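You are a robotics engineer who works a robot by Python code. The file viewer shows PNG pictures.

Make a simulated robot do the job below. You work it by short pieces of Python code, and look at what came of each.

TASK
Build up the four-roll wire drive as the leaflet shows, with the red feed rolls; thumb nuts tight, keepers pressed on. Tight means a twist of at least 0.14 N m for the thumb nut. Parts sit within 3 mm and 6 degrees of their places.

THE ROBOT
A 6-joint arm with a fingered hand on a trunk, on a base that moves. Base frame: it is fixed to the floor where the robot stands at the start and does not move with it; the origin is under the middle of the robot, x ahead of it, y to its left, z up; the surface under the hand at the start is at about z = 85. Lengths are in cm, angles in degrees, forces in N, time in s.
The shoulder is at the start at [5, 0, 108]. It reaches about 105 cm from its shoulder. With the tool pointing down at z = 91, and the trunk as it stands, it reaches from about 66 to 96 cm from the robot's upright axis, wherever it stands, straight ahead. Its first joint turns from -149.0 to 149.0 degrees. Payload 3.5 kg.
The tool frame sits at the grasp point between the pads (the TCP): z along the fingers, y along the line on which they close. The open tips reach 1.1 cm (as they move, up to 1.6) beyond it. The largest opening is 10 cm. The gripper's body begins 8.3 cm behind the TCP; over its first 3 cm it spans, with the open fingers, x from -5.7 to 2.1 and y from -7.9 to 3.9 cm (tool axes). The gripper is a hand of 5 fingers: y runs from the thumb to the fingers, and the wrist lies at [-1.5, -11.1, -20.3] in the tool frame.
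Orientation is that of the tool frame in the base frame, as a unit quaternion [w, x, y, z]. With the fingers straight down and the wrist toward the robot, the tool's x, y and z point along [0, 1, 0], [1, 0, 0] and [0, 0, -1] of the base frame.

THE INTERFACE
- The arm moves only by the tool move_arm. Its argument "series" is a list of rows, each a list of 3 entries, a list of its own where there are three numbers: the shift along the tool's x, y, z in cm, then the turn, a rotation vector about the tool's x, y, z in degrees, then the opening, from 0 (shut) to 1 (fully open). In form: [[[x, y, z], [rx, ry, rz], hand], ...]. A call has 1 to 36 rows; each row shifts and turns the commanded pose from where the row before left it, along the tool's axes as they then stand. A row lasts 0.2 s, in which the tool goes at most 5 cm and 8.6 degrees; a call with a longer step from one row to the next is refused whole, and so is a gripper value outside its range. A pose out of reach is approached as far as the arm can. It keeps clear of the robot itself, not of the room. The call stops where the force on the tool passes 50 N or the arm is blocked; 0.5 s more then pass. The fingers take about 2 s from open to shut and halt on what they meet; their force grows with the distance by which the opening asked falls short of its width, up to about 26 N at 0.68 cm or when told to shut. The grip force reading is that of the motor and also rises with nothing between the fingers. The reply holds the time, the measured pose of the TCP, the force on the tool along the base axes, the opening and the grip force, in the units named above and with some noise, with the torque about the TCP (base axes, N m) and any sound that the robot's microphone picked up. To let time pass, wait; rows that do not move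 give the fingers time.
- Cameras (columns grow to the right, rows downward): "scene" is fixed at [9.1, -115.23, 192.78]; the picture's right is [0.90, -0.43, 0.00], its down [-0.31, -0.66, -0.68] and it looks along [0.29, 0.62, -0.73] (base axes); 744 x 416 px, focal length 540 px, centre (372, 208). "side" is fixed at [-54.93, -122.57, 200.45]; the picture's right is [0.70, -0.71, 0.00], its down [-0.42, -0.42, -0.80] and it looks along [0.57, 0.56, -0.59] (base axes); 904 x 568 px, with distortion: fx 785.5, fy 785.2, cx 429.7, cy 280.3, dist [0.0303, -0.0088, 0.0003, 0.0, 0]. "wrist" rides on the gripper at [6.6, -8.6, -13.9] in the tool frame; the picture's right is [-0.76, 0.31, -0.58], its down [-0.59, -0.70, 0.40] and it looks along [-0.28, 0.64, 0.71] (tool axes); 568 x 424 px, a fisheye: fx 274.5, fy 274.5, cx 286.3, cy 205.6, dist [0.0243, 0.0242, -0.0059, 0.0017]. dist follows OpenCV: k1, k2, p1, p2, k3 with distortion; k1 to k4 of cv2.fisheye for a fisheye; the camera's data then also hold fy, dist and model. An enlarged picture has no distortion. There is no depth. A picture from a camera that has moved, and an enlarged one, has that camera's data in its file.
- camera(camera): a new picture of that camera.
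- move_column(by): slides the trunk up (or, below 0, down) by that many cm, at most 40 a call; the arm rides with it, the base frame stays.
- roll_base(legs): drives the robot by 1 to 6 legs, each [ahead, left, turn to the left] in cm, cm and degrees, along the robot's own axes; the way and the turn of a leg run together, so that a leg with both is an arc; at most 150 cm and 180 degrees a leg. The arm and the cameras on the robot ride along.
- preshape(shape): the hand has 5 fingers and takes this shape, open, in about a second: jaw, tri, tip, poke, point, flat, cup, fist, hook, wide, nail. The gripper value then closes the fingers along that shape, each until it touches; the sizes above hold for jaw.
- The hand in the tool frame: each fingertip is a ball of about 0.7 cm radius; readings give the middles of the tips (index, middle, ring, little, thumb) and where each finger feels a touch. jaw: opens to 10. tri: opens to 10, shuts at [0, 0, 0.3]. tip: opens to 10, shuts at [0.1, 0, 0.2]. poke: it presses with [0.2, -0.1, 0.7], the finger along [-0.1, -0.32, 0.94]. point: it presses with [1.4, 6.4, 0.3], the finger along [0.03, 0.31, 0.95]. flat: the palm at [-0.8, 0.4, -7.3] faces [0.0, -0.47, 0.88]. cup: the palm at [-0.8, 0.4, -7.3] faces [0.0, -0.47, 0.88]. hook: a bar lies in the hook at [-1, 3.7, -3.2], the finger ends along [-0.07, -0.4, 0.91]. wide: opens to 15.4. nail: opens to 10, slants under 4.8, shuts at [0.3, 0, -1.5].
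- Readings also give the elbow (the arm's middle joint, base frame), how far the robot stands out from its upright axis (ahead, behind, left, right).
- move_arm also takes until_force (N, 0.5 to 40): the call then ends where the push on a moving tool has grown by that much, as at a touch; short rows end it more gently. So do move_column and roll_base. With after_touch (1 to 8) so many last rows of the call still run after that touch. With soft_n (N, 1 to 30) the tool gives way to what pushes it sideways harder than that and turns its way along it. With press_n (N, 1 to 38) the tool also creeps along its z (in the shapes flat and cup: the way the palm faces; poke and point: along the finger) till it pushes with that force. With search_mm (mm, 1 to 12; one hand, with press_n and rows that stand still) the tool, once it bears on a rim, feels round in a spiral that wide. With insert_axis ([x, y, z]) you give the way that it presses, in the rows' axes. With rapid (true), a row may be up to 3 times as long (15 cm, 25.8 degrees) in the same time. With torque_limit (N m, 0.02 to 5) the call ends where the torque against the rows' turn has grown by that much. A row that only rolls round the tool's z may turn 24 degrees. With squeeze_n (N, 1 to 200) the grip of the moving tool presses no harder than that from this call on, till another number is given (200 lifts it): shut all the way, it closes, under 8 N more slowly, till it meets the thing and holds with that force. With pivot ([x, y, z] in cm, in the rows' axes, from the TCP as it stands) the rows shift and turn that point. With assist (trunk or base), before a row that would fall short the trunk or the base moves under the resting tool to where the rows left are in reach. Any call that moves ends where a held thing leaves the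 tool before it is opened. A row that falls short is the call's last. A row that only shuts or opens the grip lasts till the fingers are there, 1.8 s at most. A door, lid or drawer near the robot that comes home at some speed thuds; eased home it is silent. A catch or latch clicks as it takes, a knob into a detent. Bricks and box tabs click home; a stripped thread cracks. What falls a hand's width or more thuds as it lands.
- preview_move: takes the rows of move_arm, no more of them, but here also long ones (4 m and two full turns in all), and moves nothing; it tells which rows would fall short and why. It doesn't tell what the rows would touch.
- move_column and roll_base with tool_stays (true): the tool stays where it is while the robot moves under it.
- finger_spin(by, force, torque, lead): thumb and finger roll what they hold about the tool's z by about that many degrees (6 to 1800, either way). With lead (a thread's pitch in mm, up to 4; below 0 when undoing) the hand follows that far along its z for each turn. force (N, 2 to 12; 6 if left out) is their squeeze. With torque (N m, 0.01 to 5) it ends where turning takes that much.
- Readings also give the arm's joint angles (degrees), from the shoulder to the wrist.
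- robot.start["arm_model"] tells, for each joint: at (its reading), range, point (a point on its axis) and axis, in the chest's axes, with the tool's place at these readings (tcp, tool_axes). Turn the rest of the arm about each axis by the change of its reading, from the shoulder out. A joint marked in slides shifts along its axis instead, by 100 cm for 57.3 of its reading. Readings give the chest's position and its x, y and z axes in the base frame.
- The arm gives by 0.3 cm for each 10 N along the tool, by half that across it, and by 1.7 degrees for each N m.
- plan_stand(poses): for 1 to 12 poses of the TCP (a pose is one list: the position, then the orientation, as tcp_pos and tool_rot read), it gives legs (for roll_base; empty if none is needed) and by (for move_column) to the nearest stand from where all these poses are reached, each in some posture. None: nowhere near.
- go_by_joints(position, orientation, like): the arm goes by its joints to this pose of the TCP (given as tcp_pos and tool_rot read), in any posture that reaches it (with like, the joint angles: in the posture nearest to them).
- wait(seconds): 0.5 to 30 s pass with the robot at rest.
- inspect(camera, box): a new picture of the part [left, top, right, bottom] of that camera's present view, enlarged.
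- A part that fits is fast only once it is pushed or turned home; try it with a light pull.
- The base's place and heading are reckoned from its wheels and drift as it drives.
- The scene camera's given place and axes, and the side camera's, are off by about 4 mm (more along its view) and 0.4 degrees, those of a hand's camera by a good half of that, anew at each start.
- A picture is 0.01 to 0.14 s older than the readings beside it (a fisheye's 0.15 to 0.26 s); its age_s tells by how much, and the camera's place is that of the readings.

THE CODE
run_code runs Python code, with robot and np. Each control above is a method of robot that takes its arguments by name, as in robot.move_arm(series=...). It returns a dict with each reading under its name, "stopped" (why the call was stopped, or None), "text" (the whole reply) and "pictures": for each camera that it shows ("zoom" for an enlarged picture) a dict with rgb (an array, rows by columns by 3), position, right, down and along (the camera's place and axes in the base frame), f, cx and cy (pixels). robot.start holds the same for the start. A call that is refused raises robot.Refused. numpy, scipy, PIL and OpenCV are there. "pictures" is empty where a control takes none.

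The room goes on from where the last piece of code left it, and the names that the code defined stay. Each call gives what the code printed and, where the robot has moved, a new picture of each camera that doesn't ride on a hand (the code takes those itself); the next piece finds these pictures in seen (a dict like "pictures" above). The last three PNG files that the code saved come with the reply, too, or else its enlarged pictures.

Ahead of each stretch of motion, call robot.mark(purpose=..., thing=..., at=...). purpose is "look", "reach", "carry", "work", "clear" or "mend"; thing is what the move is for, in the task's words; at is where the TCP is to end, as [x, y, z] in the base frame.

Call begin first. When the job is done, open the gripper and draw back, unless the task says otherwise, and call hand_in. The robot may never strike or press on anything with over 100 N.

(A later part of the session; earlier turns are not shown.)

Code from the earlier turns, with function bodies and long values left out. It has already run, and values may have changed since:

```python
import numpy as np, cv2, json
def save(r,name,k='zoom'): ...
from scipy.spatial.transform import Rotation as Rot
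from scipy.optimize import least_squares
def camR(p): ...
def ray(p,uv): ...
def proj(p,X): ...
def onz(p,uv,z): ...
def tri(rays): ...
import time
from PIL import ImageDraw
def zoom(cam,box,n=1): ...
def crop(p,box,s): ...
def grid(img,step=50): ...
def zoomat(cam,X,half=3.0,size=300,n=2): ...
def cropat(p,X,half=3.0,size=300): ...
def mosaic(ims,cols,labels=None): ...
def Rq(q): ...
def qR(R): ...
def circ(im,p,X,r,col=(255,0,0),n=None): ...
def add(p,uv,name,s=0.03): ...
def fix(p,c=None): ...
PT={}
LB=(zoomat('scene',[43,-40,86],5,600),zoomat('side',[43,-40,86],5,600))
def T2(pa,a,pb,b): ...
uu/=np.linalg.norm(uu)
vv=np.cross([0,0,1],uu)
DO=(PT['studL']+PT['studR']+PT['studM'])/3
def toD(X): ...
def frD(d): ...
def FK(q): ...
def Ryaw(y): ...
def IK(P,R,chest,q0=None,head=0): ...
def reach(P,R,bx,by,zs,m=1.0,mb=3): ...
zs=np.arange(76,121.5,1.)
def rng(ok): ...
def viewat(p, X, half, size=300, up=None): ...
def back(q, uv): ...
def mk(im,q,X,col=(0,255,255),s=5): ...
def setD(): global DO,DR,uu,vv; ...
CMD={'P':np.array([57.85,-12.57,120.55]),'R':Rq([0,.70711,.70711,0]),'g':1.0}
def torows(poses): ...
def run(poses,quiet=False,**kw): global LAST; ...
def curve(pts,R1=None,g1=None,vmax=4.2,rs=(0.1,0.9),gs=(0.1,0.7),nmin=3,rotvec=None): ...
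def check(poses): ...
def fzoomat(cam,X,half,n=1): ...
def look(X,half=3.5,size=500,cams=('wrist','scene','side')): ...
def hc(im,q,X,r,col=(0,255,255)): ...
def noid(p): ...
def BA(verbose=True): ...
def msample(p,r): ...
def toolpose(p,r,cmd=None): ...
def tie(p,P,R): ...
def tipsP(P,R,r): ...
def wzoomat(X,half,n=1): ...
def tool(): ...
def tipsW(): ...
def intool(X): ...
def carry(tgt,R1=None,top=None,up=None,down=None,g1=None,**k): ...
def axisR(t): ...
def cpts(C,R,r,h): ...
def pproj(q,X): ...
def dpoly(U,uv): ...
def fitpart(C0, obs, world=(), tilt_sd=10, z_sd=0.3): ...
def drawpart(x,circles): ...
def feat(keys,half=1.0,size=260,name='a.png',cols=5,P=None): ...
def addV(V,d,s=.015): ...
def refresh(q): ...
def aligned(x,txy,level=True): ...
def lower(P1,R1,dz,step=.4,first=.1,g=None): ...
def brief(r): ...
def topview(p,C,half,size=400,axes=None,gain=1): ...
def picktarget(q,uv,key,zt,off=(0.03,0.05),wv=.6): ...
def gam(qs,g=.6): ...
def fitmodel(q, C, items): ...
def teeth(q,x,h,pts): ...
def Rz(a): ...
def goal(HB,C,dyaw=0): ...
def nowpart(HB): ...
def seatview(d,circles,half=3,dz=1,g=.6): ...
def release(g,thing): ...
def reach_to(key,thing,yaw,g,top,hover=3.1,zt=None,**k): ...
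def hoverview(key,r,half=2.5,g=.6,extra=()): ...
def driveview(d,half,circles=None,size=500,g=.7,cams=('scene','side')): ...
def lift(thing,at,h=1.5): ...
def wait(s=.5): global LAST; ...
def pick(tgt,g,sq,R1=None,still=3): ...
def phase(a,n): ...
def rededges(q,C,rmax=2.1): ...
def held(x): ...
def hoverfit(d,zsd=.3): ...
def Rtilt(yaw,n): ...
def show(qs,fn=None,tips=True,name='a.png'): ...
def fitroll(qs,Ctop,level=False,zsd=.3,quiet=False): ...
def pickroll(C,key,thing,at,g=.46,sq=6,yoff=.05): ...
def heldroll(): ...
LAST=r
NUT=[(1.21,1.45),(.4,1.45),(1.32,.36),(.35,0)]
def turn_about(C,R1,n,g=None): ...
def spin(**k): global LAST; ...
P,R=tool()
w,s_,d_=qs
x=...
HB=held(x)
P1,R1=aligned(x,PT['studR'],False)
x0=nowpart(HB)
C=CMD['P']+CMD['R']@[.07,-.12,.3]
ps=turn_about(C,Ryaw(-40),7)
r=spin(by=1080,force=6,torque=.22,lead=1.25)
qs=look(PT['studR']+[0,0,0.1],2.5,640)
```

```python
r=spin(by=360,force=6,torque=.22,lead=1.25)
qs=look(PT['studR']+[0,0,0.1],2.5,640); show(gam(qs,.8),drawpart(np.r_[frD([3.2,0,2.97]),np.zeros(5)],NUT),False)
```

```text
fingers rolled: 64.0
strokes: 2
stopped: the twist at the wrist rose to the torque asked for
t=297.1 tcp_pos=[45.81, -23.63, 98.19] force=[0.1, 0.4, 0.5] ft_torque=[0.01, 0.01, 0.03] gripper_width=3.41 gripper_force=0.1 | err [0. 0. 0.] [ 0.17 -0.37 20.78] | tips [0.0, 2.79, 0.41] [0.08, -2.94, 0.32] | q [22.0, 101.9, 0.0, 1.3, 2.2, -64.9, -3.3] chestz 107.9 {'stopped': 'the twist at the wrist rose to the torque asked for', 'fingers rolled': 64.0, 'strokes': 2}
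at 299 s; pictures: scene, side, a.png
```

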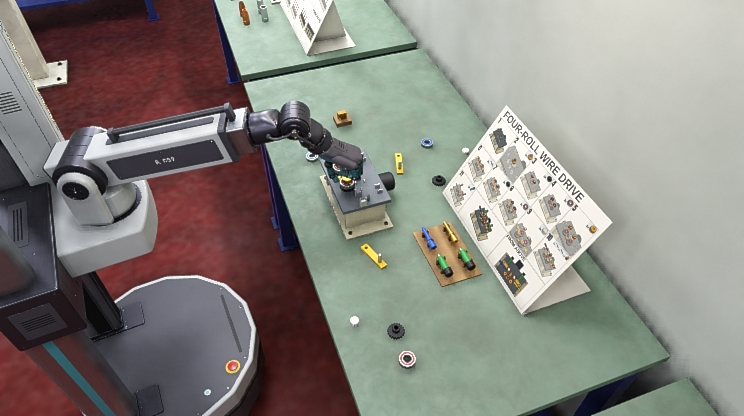

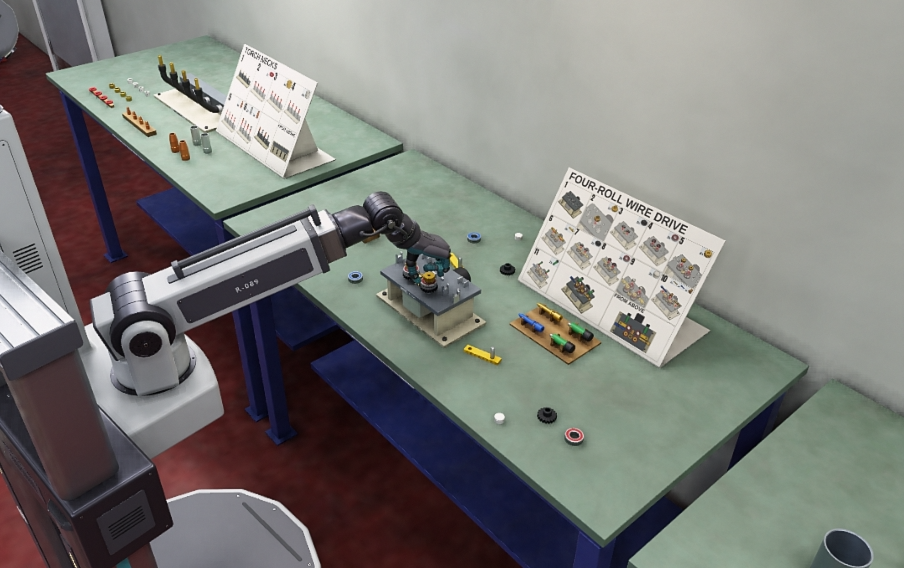

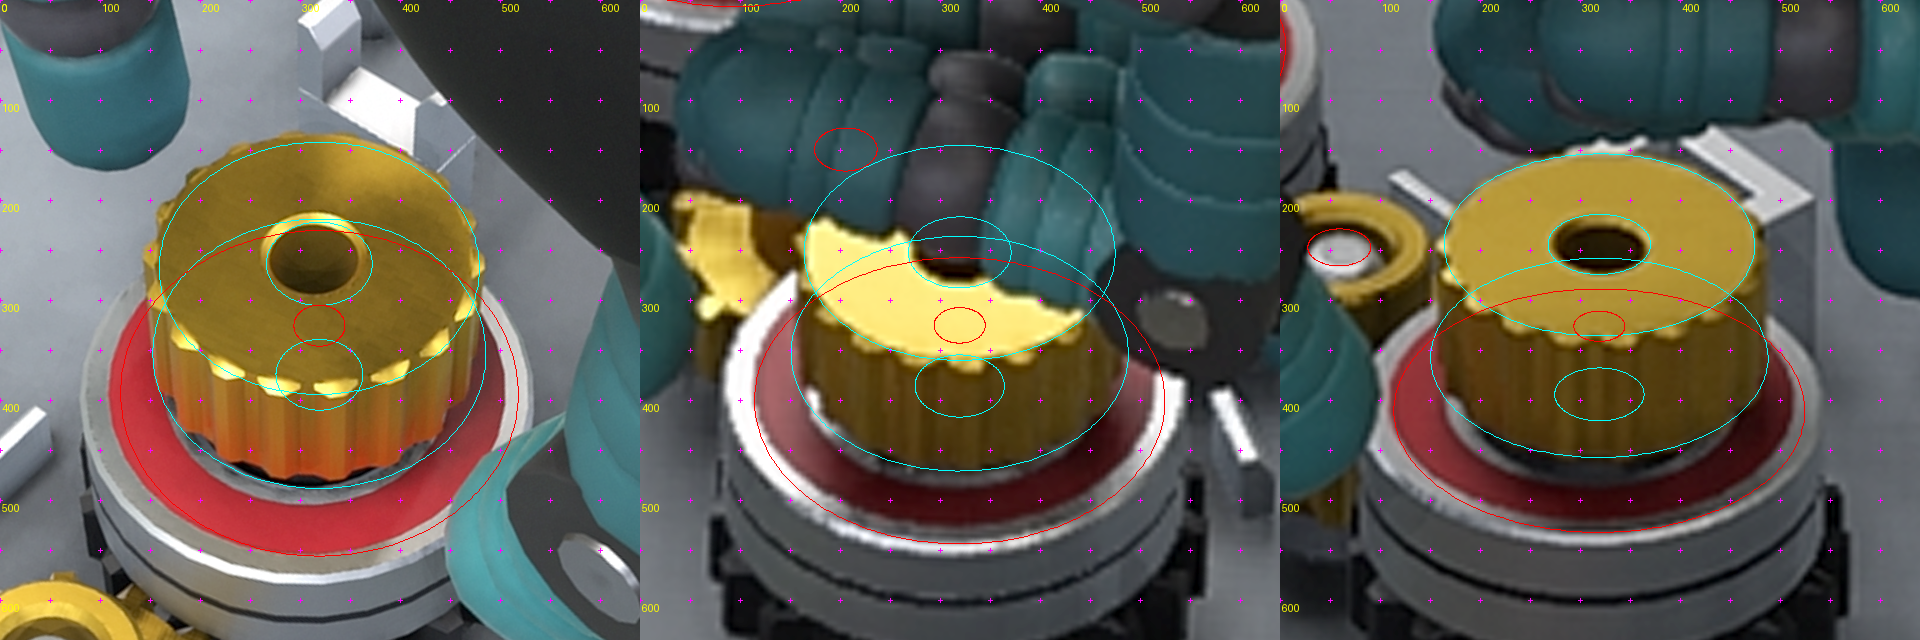

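```python
def ang(v): return np.degrees(np.arctan2(v[1],v[0]))
aA=ang(PT['levAhole']-PT['levApin']); aB=ang(PT['levBhole']-PT['levBpin']); aU=ang(uu); print(aA,aB,aU,PT['levApin'],PT['levBpin'],PT['levAhole'],PT['levBhole'])
bx,by=LAST['chest position'][:2]
jobs={'A':(PT['levApin']-[0,0,1.7],aA),'Ahi':(PT['levApin']+[0,0,3],aA),'Lplace':(frD([-3.2,3.8,2]),aU+180),'Lhi':(frD([-3.2,3.8,9]),aU+180),
 'B':(PT['levBpin']-[0,0,1.7],aB),'Bhi':(PT['levBpin']+[0,0,3],aB),'B-10':(PT['levBpin']-[0,0,1.7],aB-10),'B-10hi':(PT['levBpin']+[0,0,3],aB-10),'Rplace':(frD([3.2,3.8,2]),aU),'Rplace-10':(frD([3.2,3.8,2]),aU-10),'Rhi':(frD([3.2,3.8,9]),aU-10),
 'gearC-45':(PT['gearC'],-45),'gearC-30':(PT['gearC'],-30),'gearD':(PT['gearD'],-60),'rollA':(PT['rollA'],-55),'rollD':(PT['rollD'],-65),'gL':(frD([-3.2,3.8,2.7]),-65),'gR':(frD([3.2,3.8,2.7]),-95),'keepB':(PT['keepB'],-60)}
print({k:rng(reach(P,Ryaw(y),bx,by,zs,.7,2)) for k,(P,y) in jobs.items()})
```

```text
66.55024916321264 102.1106154475827 -95.35624127810634 [ 65.91 -14.59  88.71] [ 45.79 -42.68  88.71] [68.14 -9.44 85.79] [ 44.62 -37.23  85.79]
{'A': '84-121', 'Ahi': '89-121', 'Lplace': '98-121', 'Lhi': '105-121', 'B': '116-121', 'Bhi': '120-121', 'B-10': '110-121', 'B-10hi': '114-121', 'Rplace': '79-121', 'Rplace-10': '88-121', 'Rhi': '95-121', 'gearC-45': '84-121', 'gearC-30': '81-121', 'gearD': '76-121', 'rollA': '76-121', 'rollD': '76-121', 'gL': '76-121', 'gR': '79-121', 'keepB': '76-121'}
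at 299 s; pictures: none, as the robot has not moved
```

```python
robot.mark(purpose='clear',thing='right thumb nut',at=[45.8,-23.6,110.7])
r=robot.move_column(by=12.5); LAST=r; CMD['P']=np.array(r['tcp_pos']); CMD['R']=Rq(r['tool_rot']); CMD['g']=.43; brief(r); CMD['P']=tool()[0].copy(); CMD['R']=tool()[1].copy()
tgt=np.r_[PT['levApin'][:2],91.3]
ps=curve([[58,-18,110],tgt+[0,0,11],tgt],Ryaw(aA),.22,rs=(0,.9),gs=(0,.5)); assert check(ps); print(len(ps))
robot.mark(purpose='reach',thing='yellow lever (step 6)',at=[65.9,-14.6,87.0])
r=run(ps)
VA=feat(['levApin','levAhole'],1.2,400,'b.png',2)
qs=look(PT['levApin']+[.5,1,0],5,600); show(qs)
```

```text
t=300.8 tcp_pos=[45.68, -23.7, 110.65] force=[0.0, -0.6, 0.1] ft_torque=[-0.02, -0.02, -0.01] gripper_width=3.41 gripper_force=0.1 | err [0. 0. 0.] [0. 0. 0.] | tips [0.0, 2.79, 0.41] [0.08, -2.94, 0.32] | q [22.0, 102.1, 0.0, 1.3, 2.2, -65.0, -3.3] chestz 120.27 {}
14
t=304.5 tcp_pos=[65.79, -14.36, 91.14] force=[0.3, -0.2, 0.7] ft_torque=[-0.03, -0.01, -0.01] gripper_width=2.18 gripper_force=0.0 | err [-0.12  0.23 -0.16] [ 0.22 -0.05  0.13] | tips [0.05, 1.82, 0.37] [-0.05, -1.93, 0.28] | q [16.8, 83.4, 0.0, 16.9, 37.5, -81.0, -88.8] chestz 120.16 {}
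at 304 s; pictures: scene, side, b.png, a.png
```

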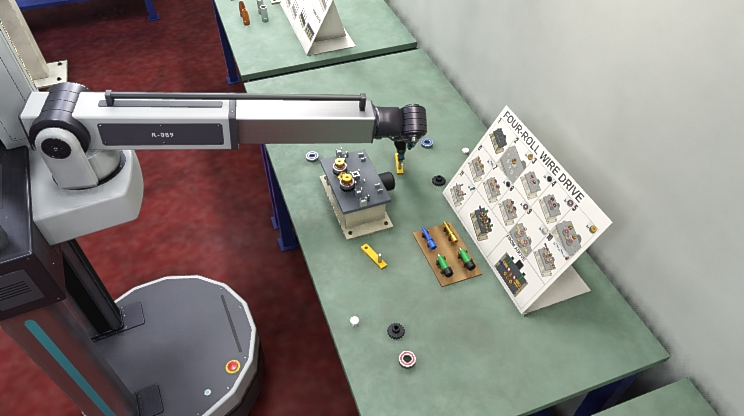

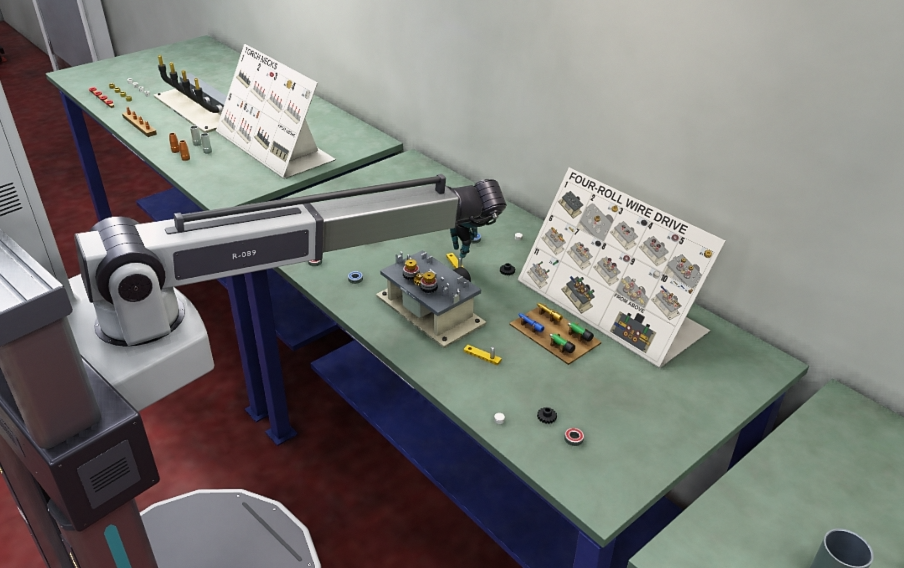

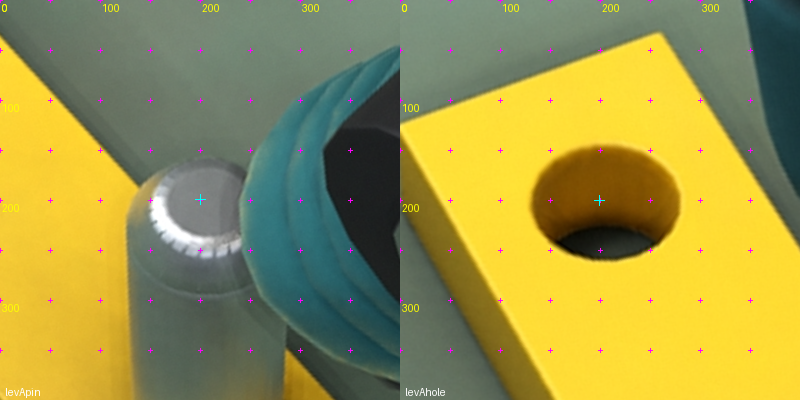

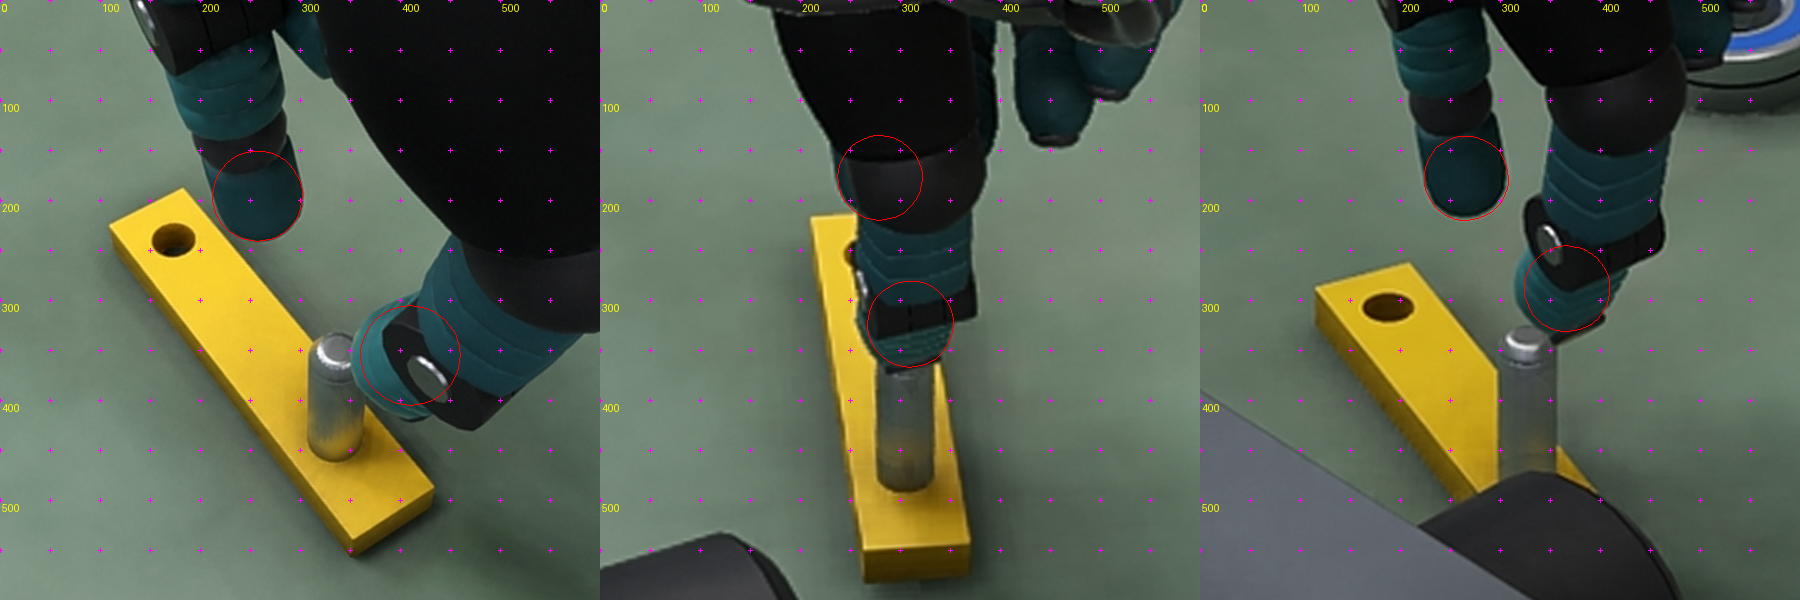

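```python
addV(VA,{'levApin':(208,202),'levAhole':(206,202)},.02)
tgt=picktarget(VA['levApin'],(208,202),'levApin',87.0,off=(0.08,-0.03),wv=.7); tgt[:2]+=.3*(tool()[0]-CMD['P'])[:2]; print(tgt)
ps=curve([np.r_[tgt[:2],90.2],np.r_[tgt[:2],88.5],tgt],g1=.19,vmax=1.0)
r=run(ps,until_force=3)
qs=look(PT['levApin']-[0,0,1.6],2.6,600); show(qs,lambda im,q:(mk(im,q,PT['levApin']),hc(im,q,PT['levApin']-[0,0,2.92],.5))); print(intool(PT['levApin']))
```

```text
seen-PT [ 0.01 -0.05  0.  ] tool-CMD [-0.08  0.15 -0.21]
[ 66.06 -14.73  87.21]
t=306.7 tcp_pos=[66.03, -14.47, 86.91] force=[-0.2, 0.7, -0.3] ft_torque=[0.0, -0.03, -0.01] gripper_width=2.08 gripper_force=0.0 | err [-0.03  0.26 -0.3 ] [ 0.22 -0.05  0.02] | tips [0.08, 1.72, 0.41] [0.09, -1.82, 0.26] | q [16.8, 80.4, 0.0, 17.3, 37.8, -78.6, -90.7] chestz 120.16 {}
[ 0.04 -0.08 -1.81]
at 307 s; pictures: scene, side, a.png
```

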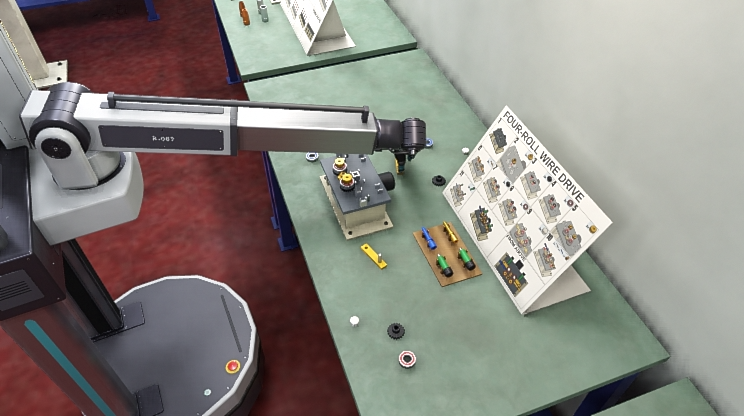

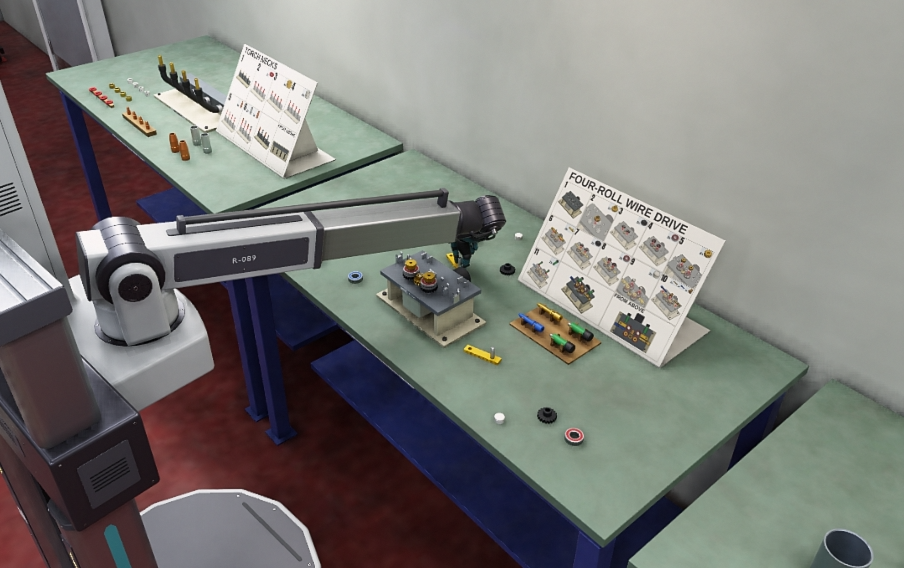

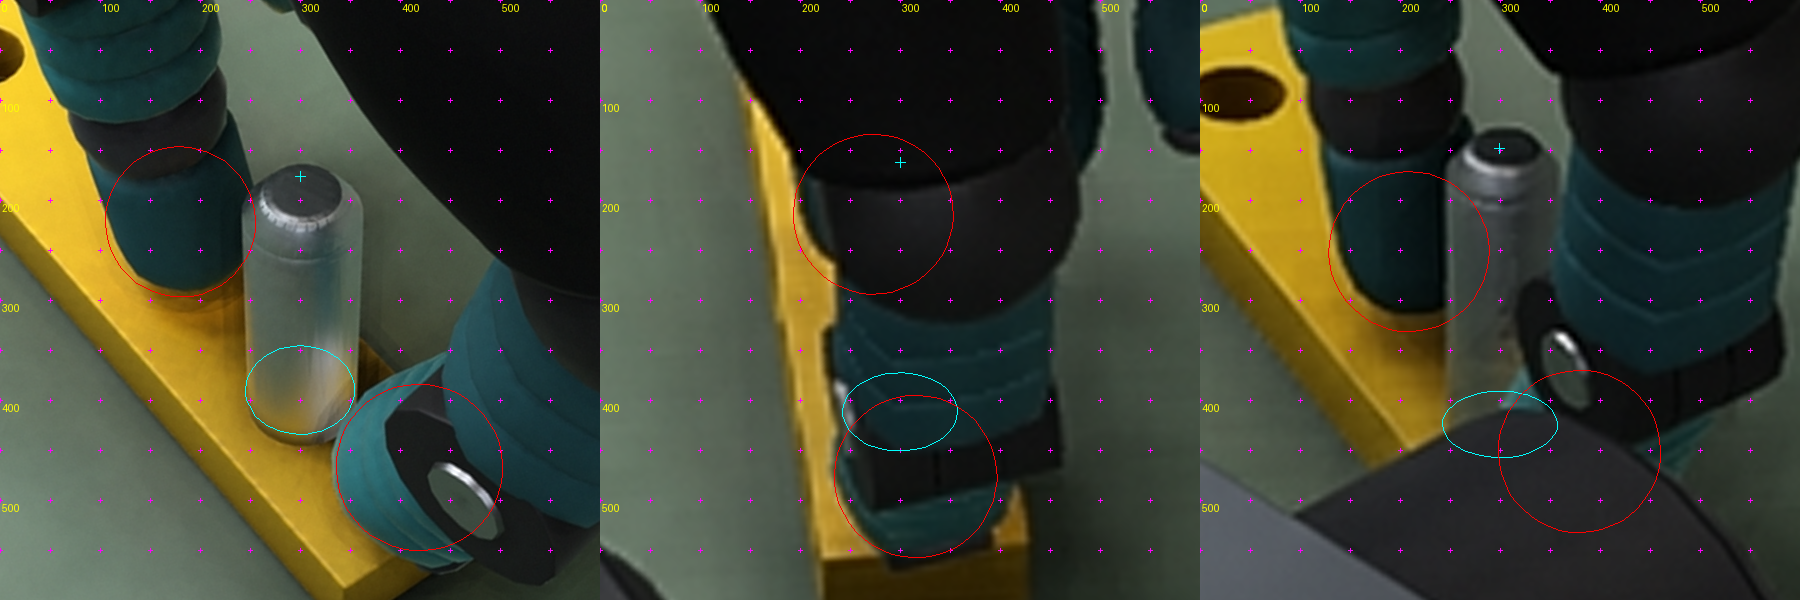

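```python
w=qs[0]; print(intool(onz(w,(303,190),PT['levApin'][2]-.1)))
P=CMD['P']+CMD['R']@[0,-.06,.04]; R=CMD['R']
r=run([(P,R,.19),(P,R,0),(P,R,0),(P,R,0),(P,R,0)],squeeze_n=10)
t=r.get('touch'); f=r['fingertips']
if t and t[0] and t[4]:
    r=lift('yellow lever onto the left pivot pin',frD([-3.2,3.8,2.0]),h=1.2)
P,R=tool(); qs=look(P+R@[0,2,.3],5,640); show(gam(qs,.8),None,False)
```

```text
[ 0.05 -0.13 -1.71]
t=309.6 tcp_pos=[66.16, -14.57, 86.97] force=[0.2, -0.5, -0.5] ft_torque=[0.0, 0.01, -0.04] gripper_width=1.51 gripper_force=4.4 | err [ 0.13  0.22 -0.2 ] [ 0.11 -0.02  0.02] | tips [0.16, 1.33, 0.35] [0.08, -0.8, 0.2] | q [16.9, 80.4, 0.0, 17.3, 37.8, -78.7, -90.8] chestz 120.15 {'mean force': [-0.08, -0.09, -0.03], 'touch': [[0.19, 0.81, 0.23], None, None, None, [0.25, -0.19, 0.27]]}
t=310.7 tcp_pos=[66.02, -14.52, 88.12] force=[-0.1, 0.5, -0.7] ft_torque=[0.01, 0.01, 0.03] gripper_width=1.51 gripper_force=4.0 | err [-0.01  0.27 -0.25] [ 0.11 -0.02  0.02] | tips [0.16, 1.33, 0.35] [0.0, -0.71, 0.23] | q [16.8, 81.2, 0.0, 17.2, 37.6, -79.2, -90.2] chestz 120.16 {'touch': [[0.16, 0.88, 0.33], None, None, None, [0.18, -0.16, 0.36]]}
at 311 s; pictures: scene, side, a.png
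```

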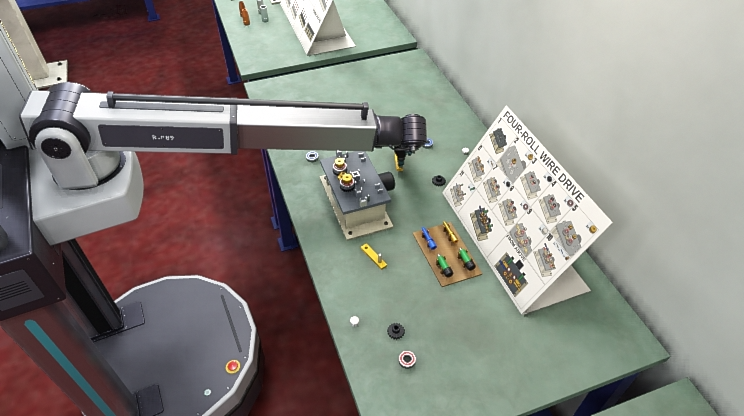

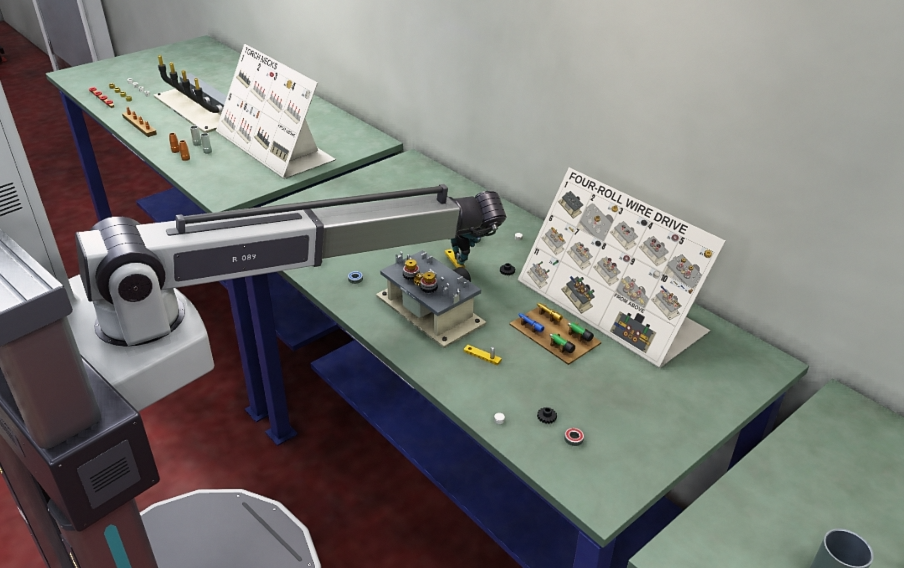

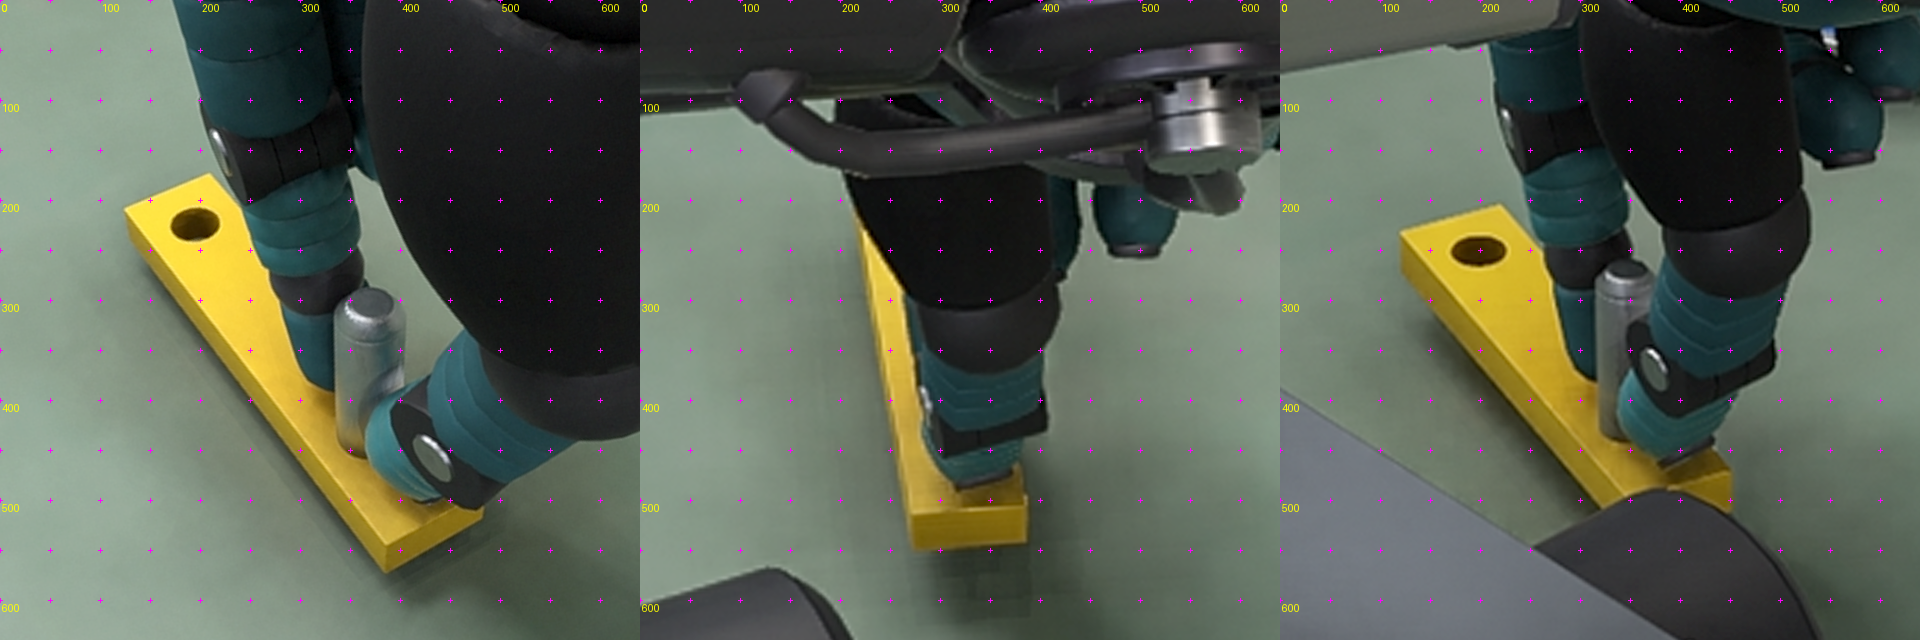

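```python
def levframe(pin,hole):
    X=np.r_[(hole-pin)[:2],0]; X/=np.linalg.norm(X); return np.array([X,np.cross([0,0,1],X),[0,0,1]]).T
Rb=levframe(PT['levBpin'],PT['levBhole'])
for p,uv in [(LB[0],(236,114)),(LB[0],(319,65)),(LB[0],(546,431)),(LB[1],(163,223)),(LB[1],(216,164))]: print(Rb.T@(onz(fix(p),uv,85.79)-PT['levBpin']))
def fit6(C0,R0,obs,world=(),rsd=10):
    def res(x):
        R=Rot.from_rotvec(np.radians(x[3:6])).as_matrix()@R0; out=[]
        for q,m,uv in obs:
            s=np.linalg.norm(C0-q['position'])/q['f']; sh=x[6:9] if q['src']['cam']=='wrist' else 0
            out+=list((pproj(q,x[:3]-sh+R@np.array(m,float))[0]-uv)*s/.03)
        for q,X,uv in world:
            s=np.linalg.norm(C0-q['position'])/q['f']; out+=list((pproj(q,np.array(X)-x[6:9])[0]-uv)*s/.025)
        return np.r_[out,x[6:9]/.09,x[3:6]/rsd]
    s=least_squares(res,np.r_[C0,np.zeros(6)],loss='soft_l1',x_scale=[.1,.1,.1,1,1,1,.1,.1,.1]); x=s.x
    R=Rot.from_rotvec(np.radians(x[3:6])).as_matrix()@R0; sd=np.sqrt(np.diag(np.linalg.inv(s.jac.T@s.jac)))
    print('origin',x[:3],'D',toD(x[:3]),'heading',round(ang(R[:,0]),1),'pitch(X up)',round(np.degrees(R[2,0]),1),'roll(Y up)',round(np.degrees(R[2,1]),1),'wshift',x[6:9],'sd',sd[:6],'rms',np.sqrt(np.mean(s.fun**2)).round(2))
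    return x[:3],R,x[6:9]
LF,LS,LW=6.68,-1.5,.9
w,s_,d_=qs
C,Rl,sh=fit6(PT['levApin']+[0,0,-3.72+1.2],levframe(PT['levApin'],PT['levAhole']),
 [(w,(LF,LW,.8),(124,209)),(w,(LF,-LW,.8),(210,173)),(w,(5.6,0,.8),(195,224)),(w,(0,0,3.72),(371,303)),(w,(LS,LW,.8),(386,545)),(w,(LS,LW,0),(386,573)),(w,(LS,-LW,0),(482,520)),
  (d_,(LF,LW,.8),(121,232)),(d_,(LF,-LW,.8),(221,205)),(d_,(5.6,0,.8),(199,251)),(d_,(0,0,3.72),(349,270)),(d_,(LS,-LW,.8),(452,471)),(d_,(LS,-LW,0),(452,511)),
  (s_,(LS,LW,.8),(270,512)),(s_,(LS,-LW,.8),(387,503)),(s_,(LS,LW,0),(271,549)),(s_,(LS,-LW,0),(387,543))])
P,R=tool(); HL=(R.T@(C-sh-P),R.T@Rl); print(HL)
```

```text
[ 6.66  0.9  -2.92]
[ 6.66 -0.87 -2.92]
[-1.82  0.83 -2.92]
[ 6.64  0.91 -2.92]
[ 6.64 -0.88 -2.92]
origin [ 65.8  -14.45  86.22] D [-7.76 19.17 -7.7 ] heading 68.0 pitch(X up) -0.5 roll(Y up) -0.4 wshift [ 0.    0.09 -0.15] sd [0.04 0.05 0.06 0.4  0.83 0.18] rms 1.67
(array([ 0.25, -0.07,  1.73]), array([[ 0.02,  1.  ,  0.01],
       [ 1.  , -0.02,  0.01],
       [ 0.01,  0.01, -1.  ]]))
at 311 s; pictures: none, as the robot has not moved
```

```python
LF,LS,LW=6.65,-1.8,.89
C,Rl,sh=fit6(PT['levApin']+[0,0,-3.72+1.2],levframe(PT['levApin'],PT['levAhole']),
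 [(w,(LF,LW,.8),(124,209)),(w,(LF,-LW,.8),(210,173)),(w,(5.6,0,.8),(195,224)),(w,(0,0,3.72),(371,303)),(w,(LS,LW,.8),(386,545)),(w,(LS,LW,0),(386,573)),(w,(LS,-LW,0),(482,520)),
  (d_,(LF,LW,.8),(121,232)),(d_,(LF,-LW,.8),(221,205)),(d_,(5.6,0,.8),(199,251)),(d_,(0,0,3.72),(349,270)),(d_,(LS,-LW,.8),(452,471)),(d_,(LS,-LW,0),(452,511)),
  (s_,(LS,LW,.8),(270,512)),(s_,(LS,-LW,.8),(387,503)),(s_,(LS,LW,0),(271,549)),(s_,(LS,-LW,0),(387,543))])
P,R=tool(); HL=(R.T@(C-sh-P),R.T@Rl); print(HL)
def goal6(HL,Cg,Rg):
    P,R=tool(); R1=Rg@HL[1].T; P1=Cg-R1@HL[0]
    return P1+(CMD['P']-P)*.8, R1@R.T@CMD['R']
RgL=np.array([-uu,-vv,[0,0,1]]).T; CgL=np.r_[(PT['pivL']+5.6*uu)[:2],DO[2]+2.85]
P1,R1=goal6(HL,CgL,RgL)
ps=carry(P1,R1,top=102.5,vmax=3.0); assert check(ps); print(np.array([toD(p[0]) for p in ps]))
```

```text
origin [ 65.95 -14.17  86.12] D [-8.05 19.3  -7.8 ] heading 67.3 pitch(X up) -1.5 roll(Y up) 0.0 wshift [-0.03  0.08 -0.02] sd [0.04 0.05 0.05 0.22 0.41 0.14] rms 0.61
(array([0.18, 0.27, 1.96]), array([[ 0.01,  1.  , -0.  ],
       [ 1.  , -0.01,  0.03],
       [ 0.03, -0.  , -1.  ]]))
[[-7.45 19.43 -5.1 ]
 [-7.45 19.43 -3.72]
 [-7.44 19.41 -1.44]
 [-7.39 19.25  1.5 ]
 [-7.21 18.67  4.4 ]
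 [-6.69 16.97  6.73]
 [-5.89 14.37  7.87]
 [-5.02 11.56  8.32]
 [-4.15  8.72  8.36]
 [-3.29  5.93  8.01]
 [-2.75  4.16  6.82]
 [-2.69  3.97  5.47]
 [-2.69  3.97  5.01]]
at 311 s; pictures: none, as the robot has not moved
```

```python
r=run(ps)
def now6(HL):
    P,R=tool(); return P+R@HL[0],R@HL[1]
def line3(im,q,pts,col=(0,255,255)): ImageDraw.Draw(im).line([tuple(v) for v in pproj(q,np.array(pts))],fill=col)
def drawlever(C,Rl,sh=0):
    def fn(im,q):
        s=sh if q['src']['cam']=='wrist' else 0
        line3(im,q,[C-s+Rl@np.array(m) for m in [(LF,LW,.8),(LF,-LW,.8),(LS,-LW,.8),(LS,LW,.8),(LF,LW,.8)]])
        line3(im,q,cpts(C-s+Rl@[5.6,0,.8],Rl,.44,0)); line3(im,q,cpts(C-s,Rl,.25,3.72))
        for k in ('pivL','pivR','sFL','sFR','sBL','sBR'): mk(im,q,PT[k]-s,(255,0,0))
    return fn
if not r['stopped']:
    C,Rl=now6(HL); print(toD(C),toD(C+Rl@[5.6,0,0]))
    qs=look(C+Rl@[2.5,0,0],5.2,640); show(gam(qs,.8),drawlever(C,Rl),False)
```

```text
t=312.9 tcp_pos=[58.94, -16.18, 101.98] force=[0.8, -0.2, 0.0] ft_torque=[-0.01, 0.0, 0.02] gripper_width=0.61 gripper_force=4.1 | err [8.75 1.9  3.05] [-0.59  0.19 -5.95] | tips [0.04, 1.35, 0.28] [-0.05, -0.83, 0.27] | q [19.7, 91.4, 0.0, 14.4, 37.9, -95.8, -95.1] chestz 120.16 {'touch': [[0.17, 0.88, 0.3], None, None, None, [0.21, -0.18, 0.25]], 'out of reach, approached as far as the arm can': "row 8 (row 8: the arm would meet the robot's body; short by 1.0 cm and 1.0 degrees)"}
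[-5.72 12.32  6.1 ] [-11.29  12.92   6.03]
at 313 s; pictures: scene, side, a.png
```

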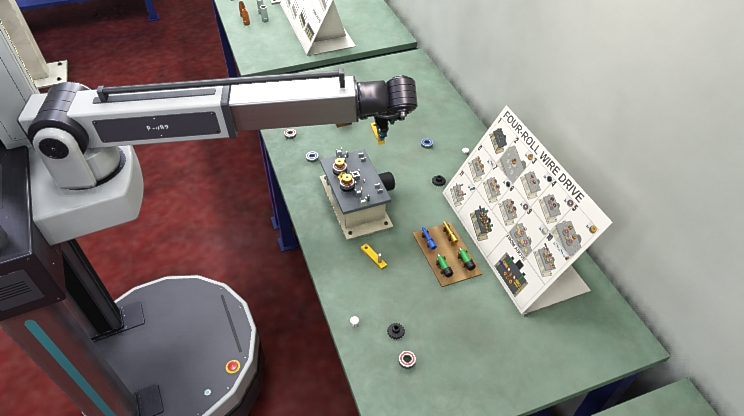

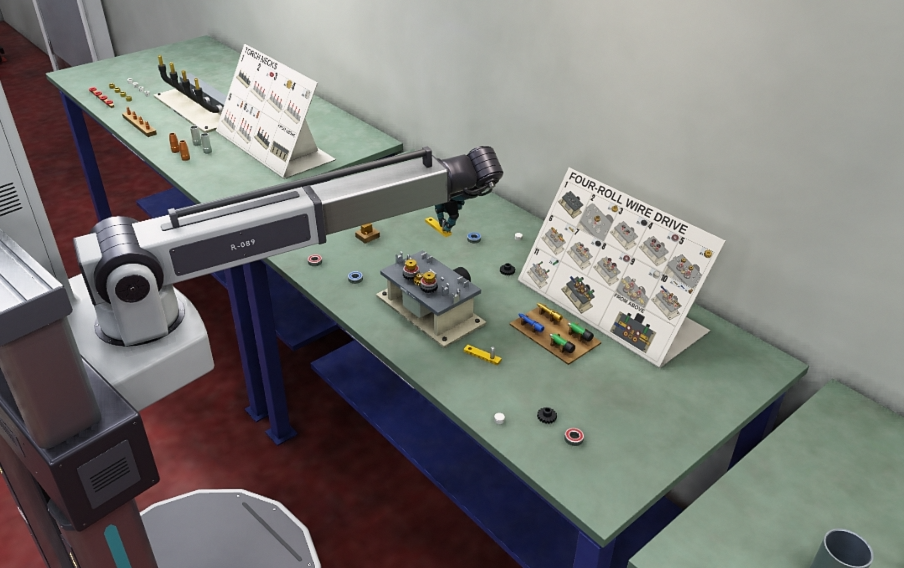

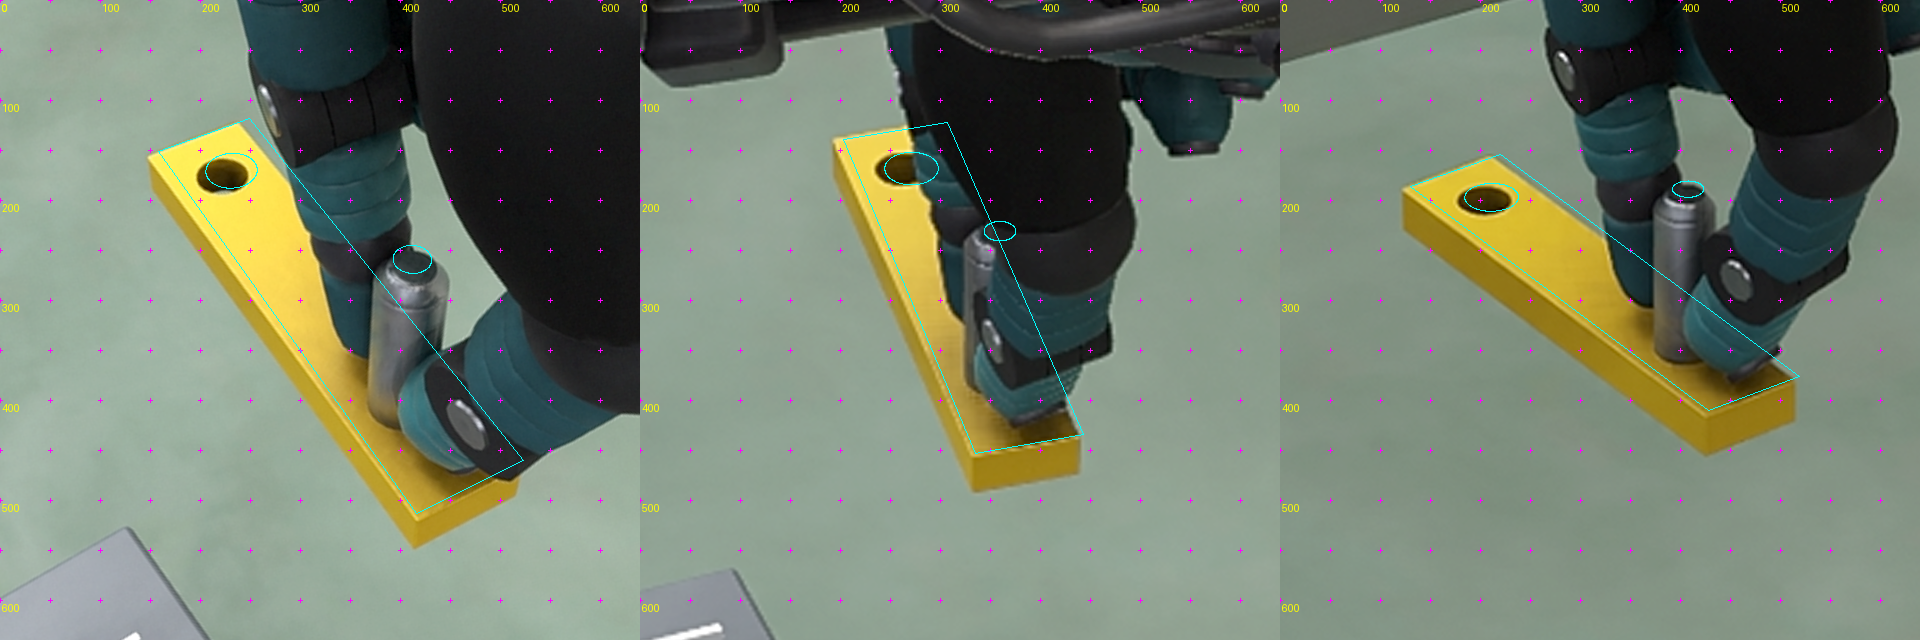

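```python
CMD['P'],CMD['R']=[a.copy() for a in tool()]
def preview(poses):
    r=robot.preview_move(series=torows(poses)); return r
P1,R1=goal6(HL,CgL,RgL)
r=preview([(P1,R1,0)]); print(r['text']); print({k:v for k,v in r.items() if k!='text'})
r=preview([(P1-[0,0,2.9],R1,0)]); print(r['text'])
for P_ in (P1,P1-[0,0,2.9]): print(IK(P_,R1,np.array(LAST['chest position']),LAST['joint angles']))
```

```text
every row is in reach
fingertips at the last pose, as now bent (base frame): [[50.3, -16.4, 98.5], [50.9, -19.5, 103.6], [52.3, -20.1, 104.2], [53.2, -20.0, 104.9], [50.1, -18.5, 98.5]]
{'stopped': None, 'every row is in reach': '', 'fingertips at the last pose, as now bent (base frame)': [[50.3, -16.4, 98.5], [50.9, -19.5, 103.6], [52.3, -20.1, 104.2], [53.2, -20.0, 104.9], [50.1, -18.5, 98.5]], 'pictures': {}}
every row is in reach
fingertips at the last pose, as now bent (base frame): [[50.3, -16.4, 95.6], [50.8, -19.5, 100.7], [52.3, -20.1, 101.3], [53.2, -20.0, 102.0], [50.1, -18.5, 95.6]]
(array([  23.54,   88.75,    0.  ,   10.74,   37.18,  -99.83, -104.67]), np.float64(3.7780681766921057e-14))
(array([  23.54,   86.27,    0.  ,   10.82,   36.94,  -97.85, -106.19]), np.float64(2.107881979203489e-14))
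at 313 s; pictures: scene, side
```

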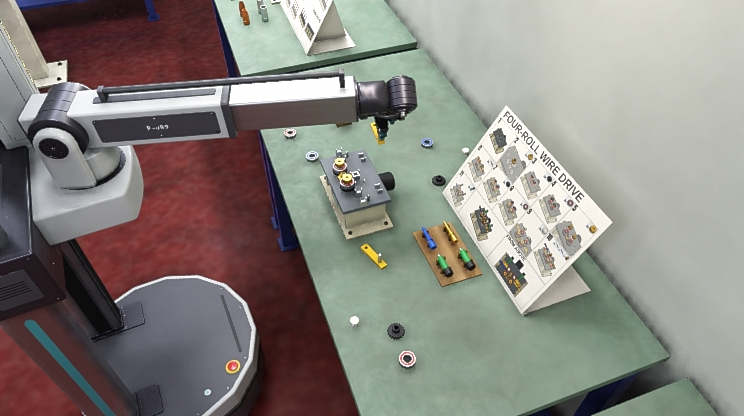

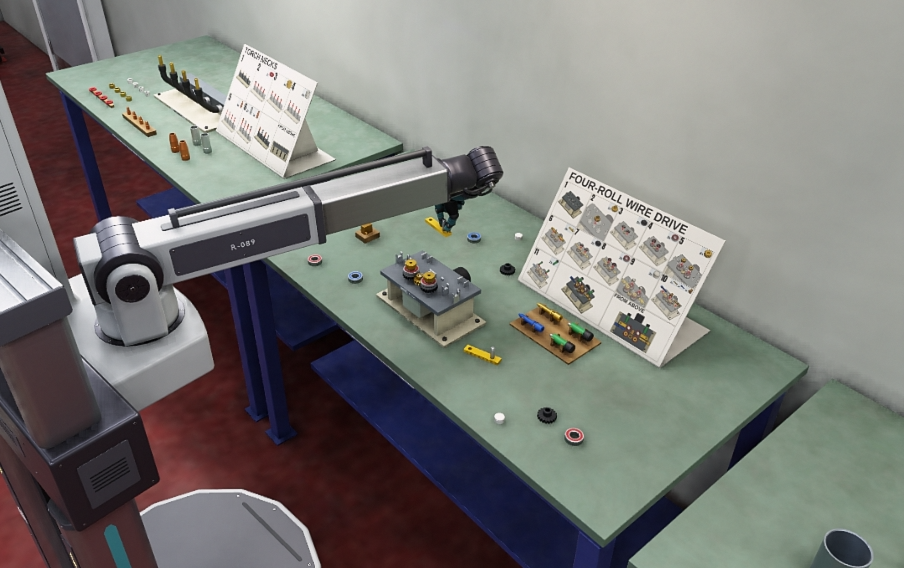

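```python
ch=np.array(LAST['chest position']); q0=np.array(LAST['joint angles'])
def poseq(q):
    p,Rr=FK(q); return ch+p,Rr
p,Rr=poseq(q0); print(p-CMD['P'])
t0=time.time()
def okq(j6,j7):
    qa=q0.copy(); qa[5]=-80; qb=qa.copy(); qb[6]=j7; qc=qb.copy(); qc[5]=j6
    seq=[qa]+[qa+(qb-qa)*f for f in (.25,.5,.75,1)]+[qb+(qc-qb)*f for f in (.5,1)]
    r=preview([(*poseq(q),0) for q in seq]); return 'every row is in reach' in r['text'],r['text']
print(okq(-100,-95)[1]); print(time.time()-t0)
BND={}
for j7 in (-150,-135,-120,-112,-105,-100,-95,-90,-80,-70,-60):
    lo,hi=85,114.5
    if okq(-hi,j7)[0]: BND[j7]=115; continue
    for i in range(5):
        m=(lo+hi)/2
        if okq(-m,j7)[0]: lo=m
        else: hi=m
    BND[j7]=round(lo,1)
print(BND,time.time()-t0)
```

```text
[ 0.14  0.04 -0.13]
would fall short: row 7 (row 7: the arm would meet the robot's body; short by 1.7 cm and 4.0 degrees; no clear posture reaches the last pose from here; it does with the base 21.2 cm ahead and 21.2 to the left; it does with the tool turned by [9.0, -12.0, -1.0] degrees about the base axes; with assist the robot looks for a place from which the rows are in reach)
fingertips at the last pose, as now bent (base frame): [[57.6, -14.3, 101.9], [58.3, -17.4, 106.8], [59.7, -18.1, 107.4], [60.7, -18.1, 108.0], [57.3, -16.4, 101.8]]
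0.3423762321472168
{-150: 115, -135: 115, -120: 115, -112: 115, -105: 104.4, -100: 99.8, -95: 96.1, -90: 92.4, -80: 87.8, -70: 87.8, -60: 94.2} 13.254018306732178
at 313 s; pictures: scene, side
```

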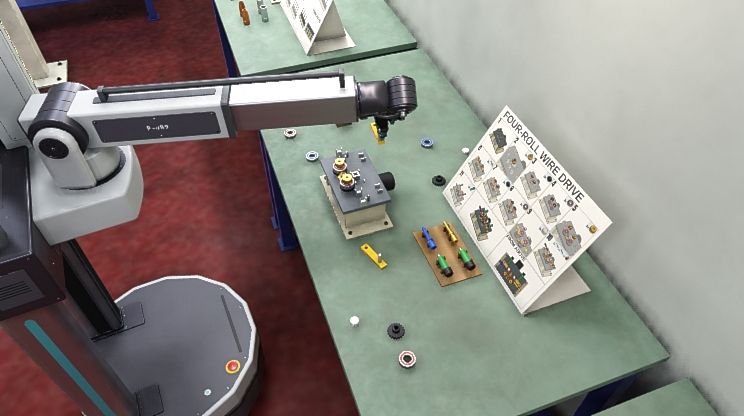

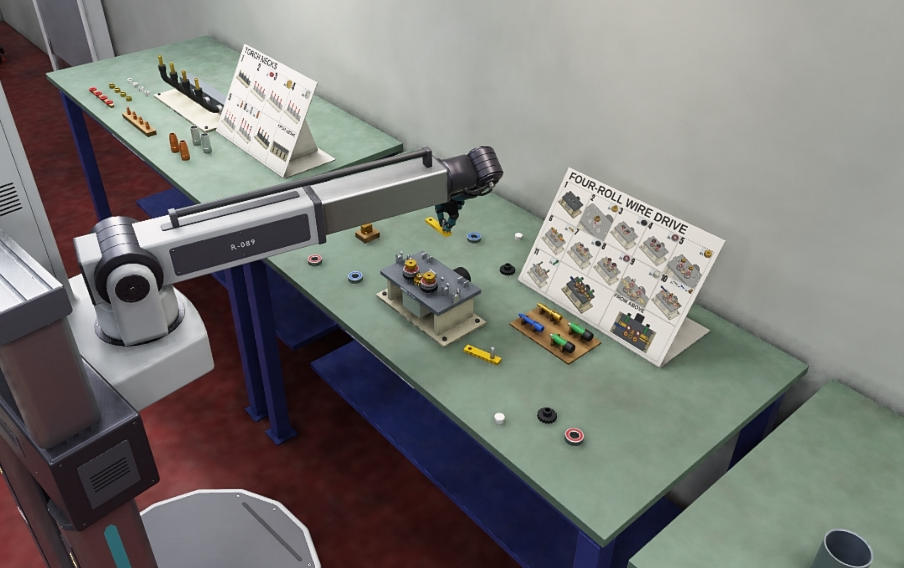

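```python
def check(poses,show=False):
    r=preview(poses); ok='every row is in reach' in r['text']
    if not ok: print(r['text'].split('\n')[0])
    if show or not ok:
        ch=np.array(LAST['chest position']); q=np.array(LAST['joint angles']); Q=[]
        for p,R,g in poses: q,e=IK(p,R,ch,q,LAST['robot x, y, heading'][2]); Q.append(q)
        print(np.array(Q).round(0)[:,[0,1,3,4,5,6]])
    return ok
P1,R1=goal6(HL,CgL+.05*vv,RgL)
ps=curve([(CMD['P']+P1)/2+[0,0,-.3],P1+[.5,0,1.6],P1],R1,vmax=2.4,rs=(0,.7)); assert check(ps,True)
r=run(ps)
C,Rl=now6(HL); print(toD(C),toD(C+Rl@[5.6,0,0]))
qs=look(C+Rl@[2.5,0,0],5.2,640); show(gam(qs,.8),drawlever(C,Rl),False)
```

```text
[[  20.   91.   14.   38.  -97.  -96.]
 [  21.   91.   13.   38.  -98.  -99.]
 [  21.   90.   13.   38.  -99. -101.]
 [  22.   90.   12.   37. -100. -103.]
 [  23.   89.   11.   37. -100. -104.]
 [  23.   89.   11.   37. -100. -105.]]
t=314.6 tcp_pos=[50.23, -17.86, 98.76] force=[-0.6, 0.1, -0.2] ft_torque=[0.0, -0.01, 0.0] gripper_width=0.42 gripper_force=4.1 | err [-0.02  0.06  0.04] [ 0.21  0.32 -0.43] | tips [0.07, 1.2, 0.34] [-0.05, -0.83, 0.27] | q [23.5, 88.6, 0.0, 10.8, 37.2, -99.8, -104.0] chestz 120.16 {'touch': [[0.22, 0.83, 0.25], None, None, None, [0.16, -0.24, 0.31]]}
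[-3.24  3.77  2.87] [-8.84  3.81  2.88]
at 315 s; pictures: scene, side, a.png
```

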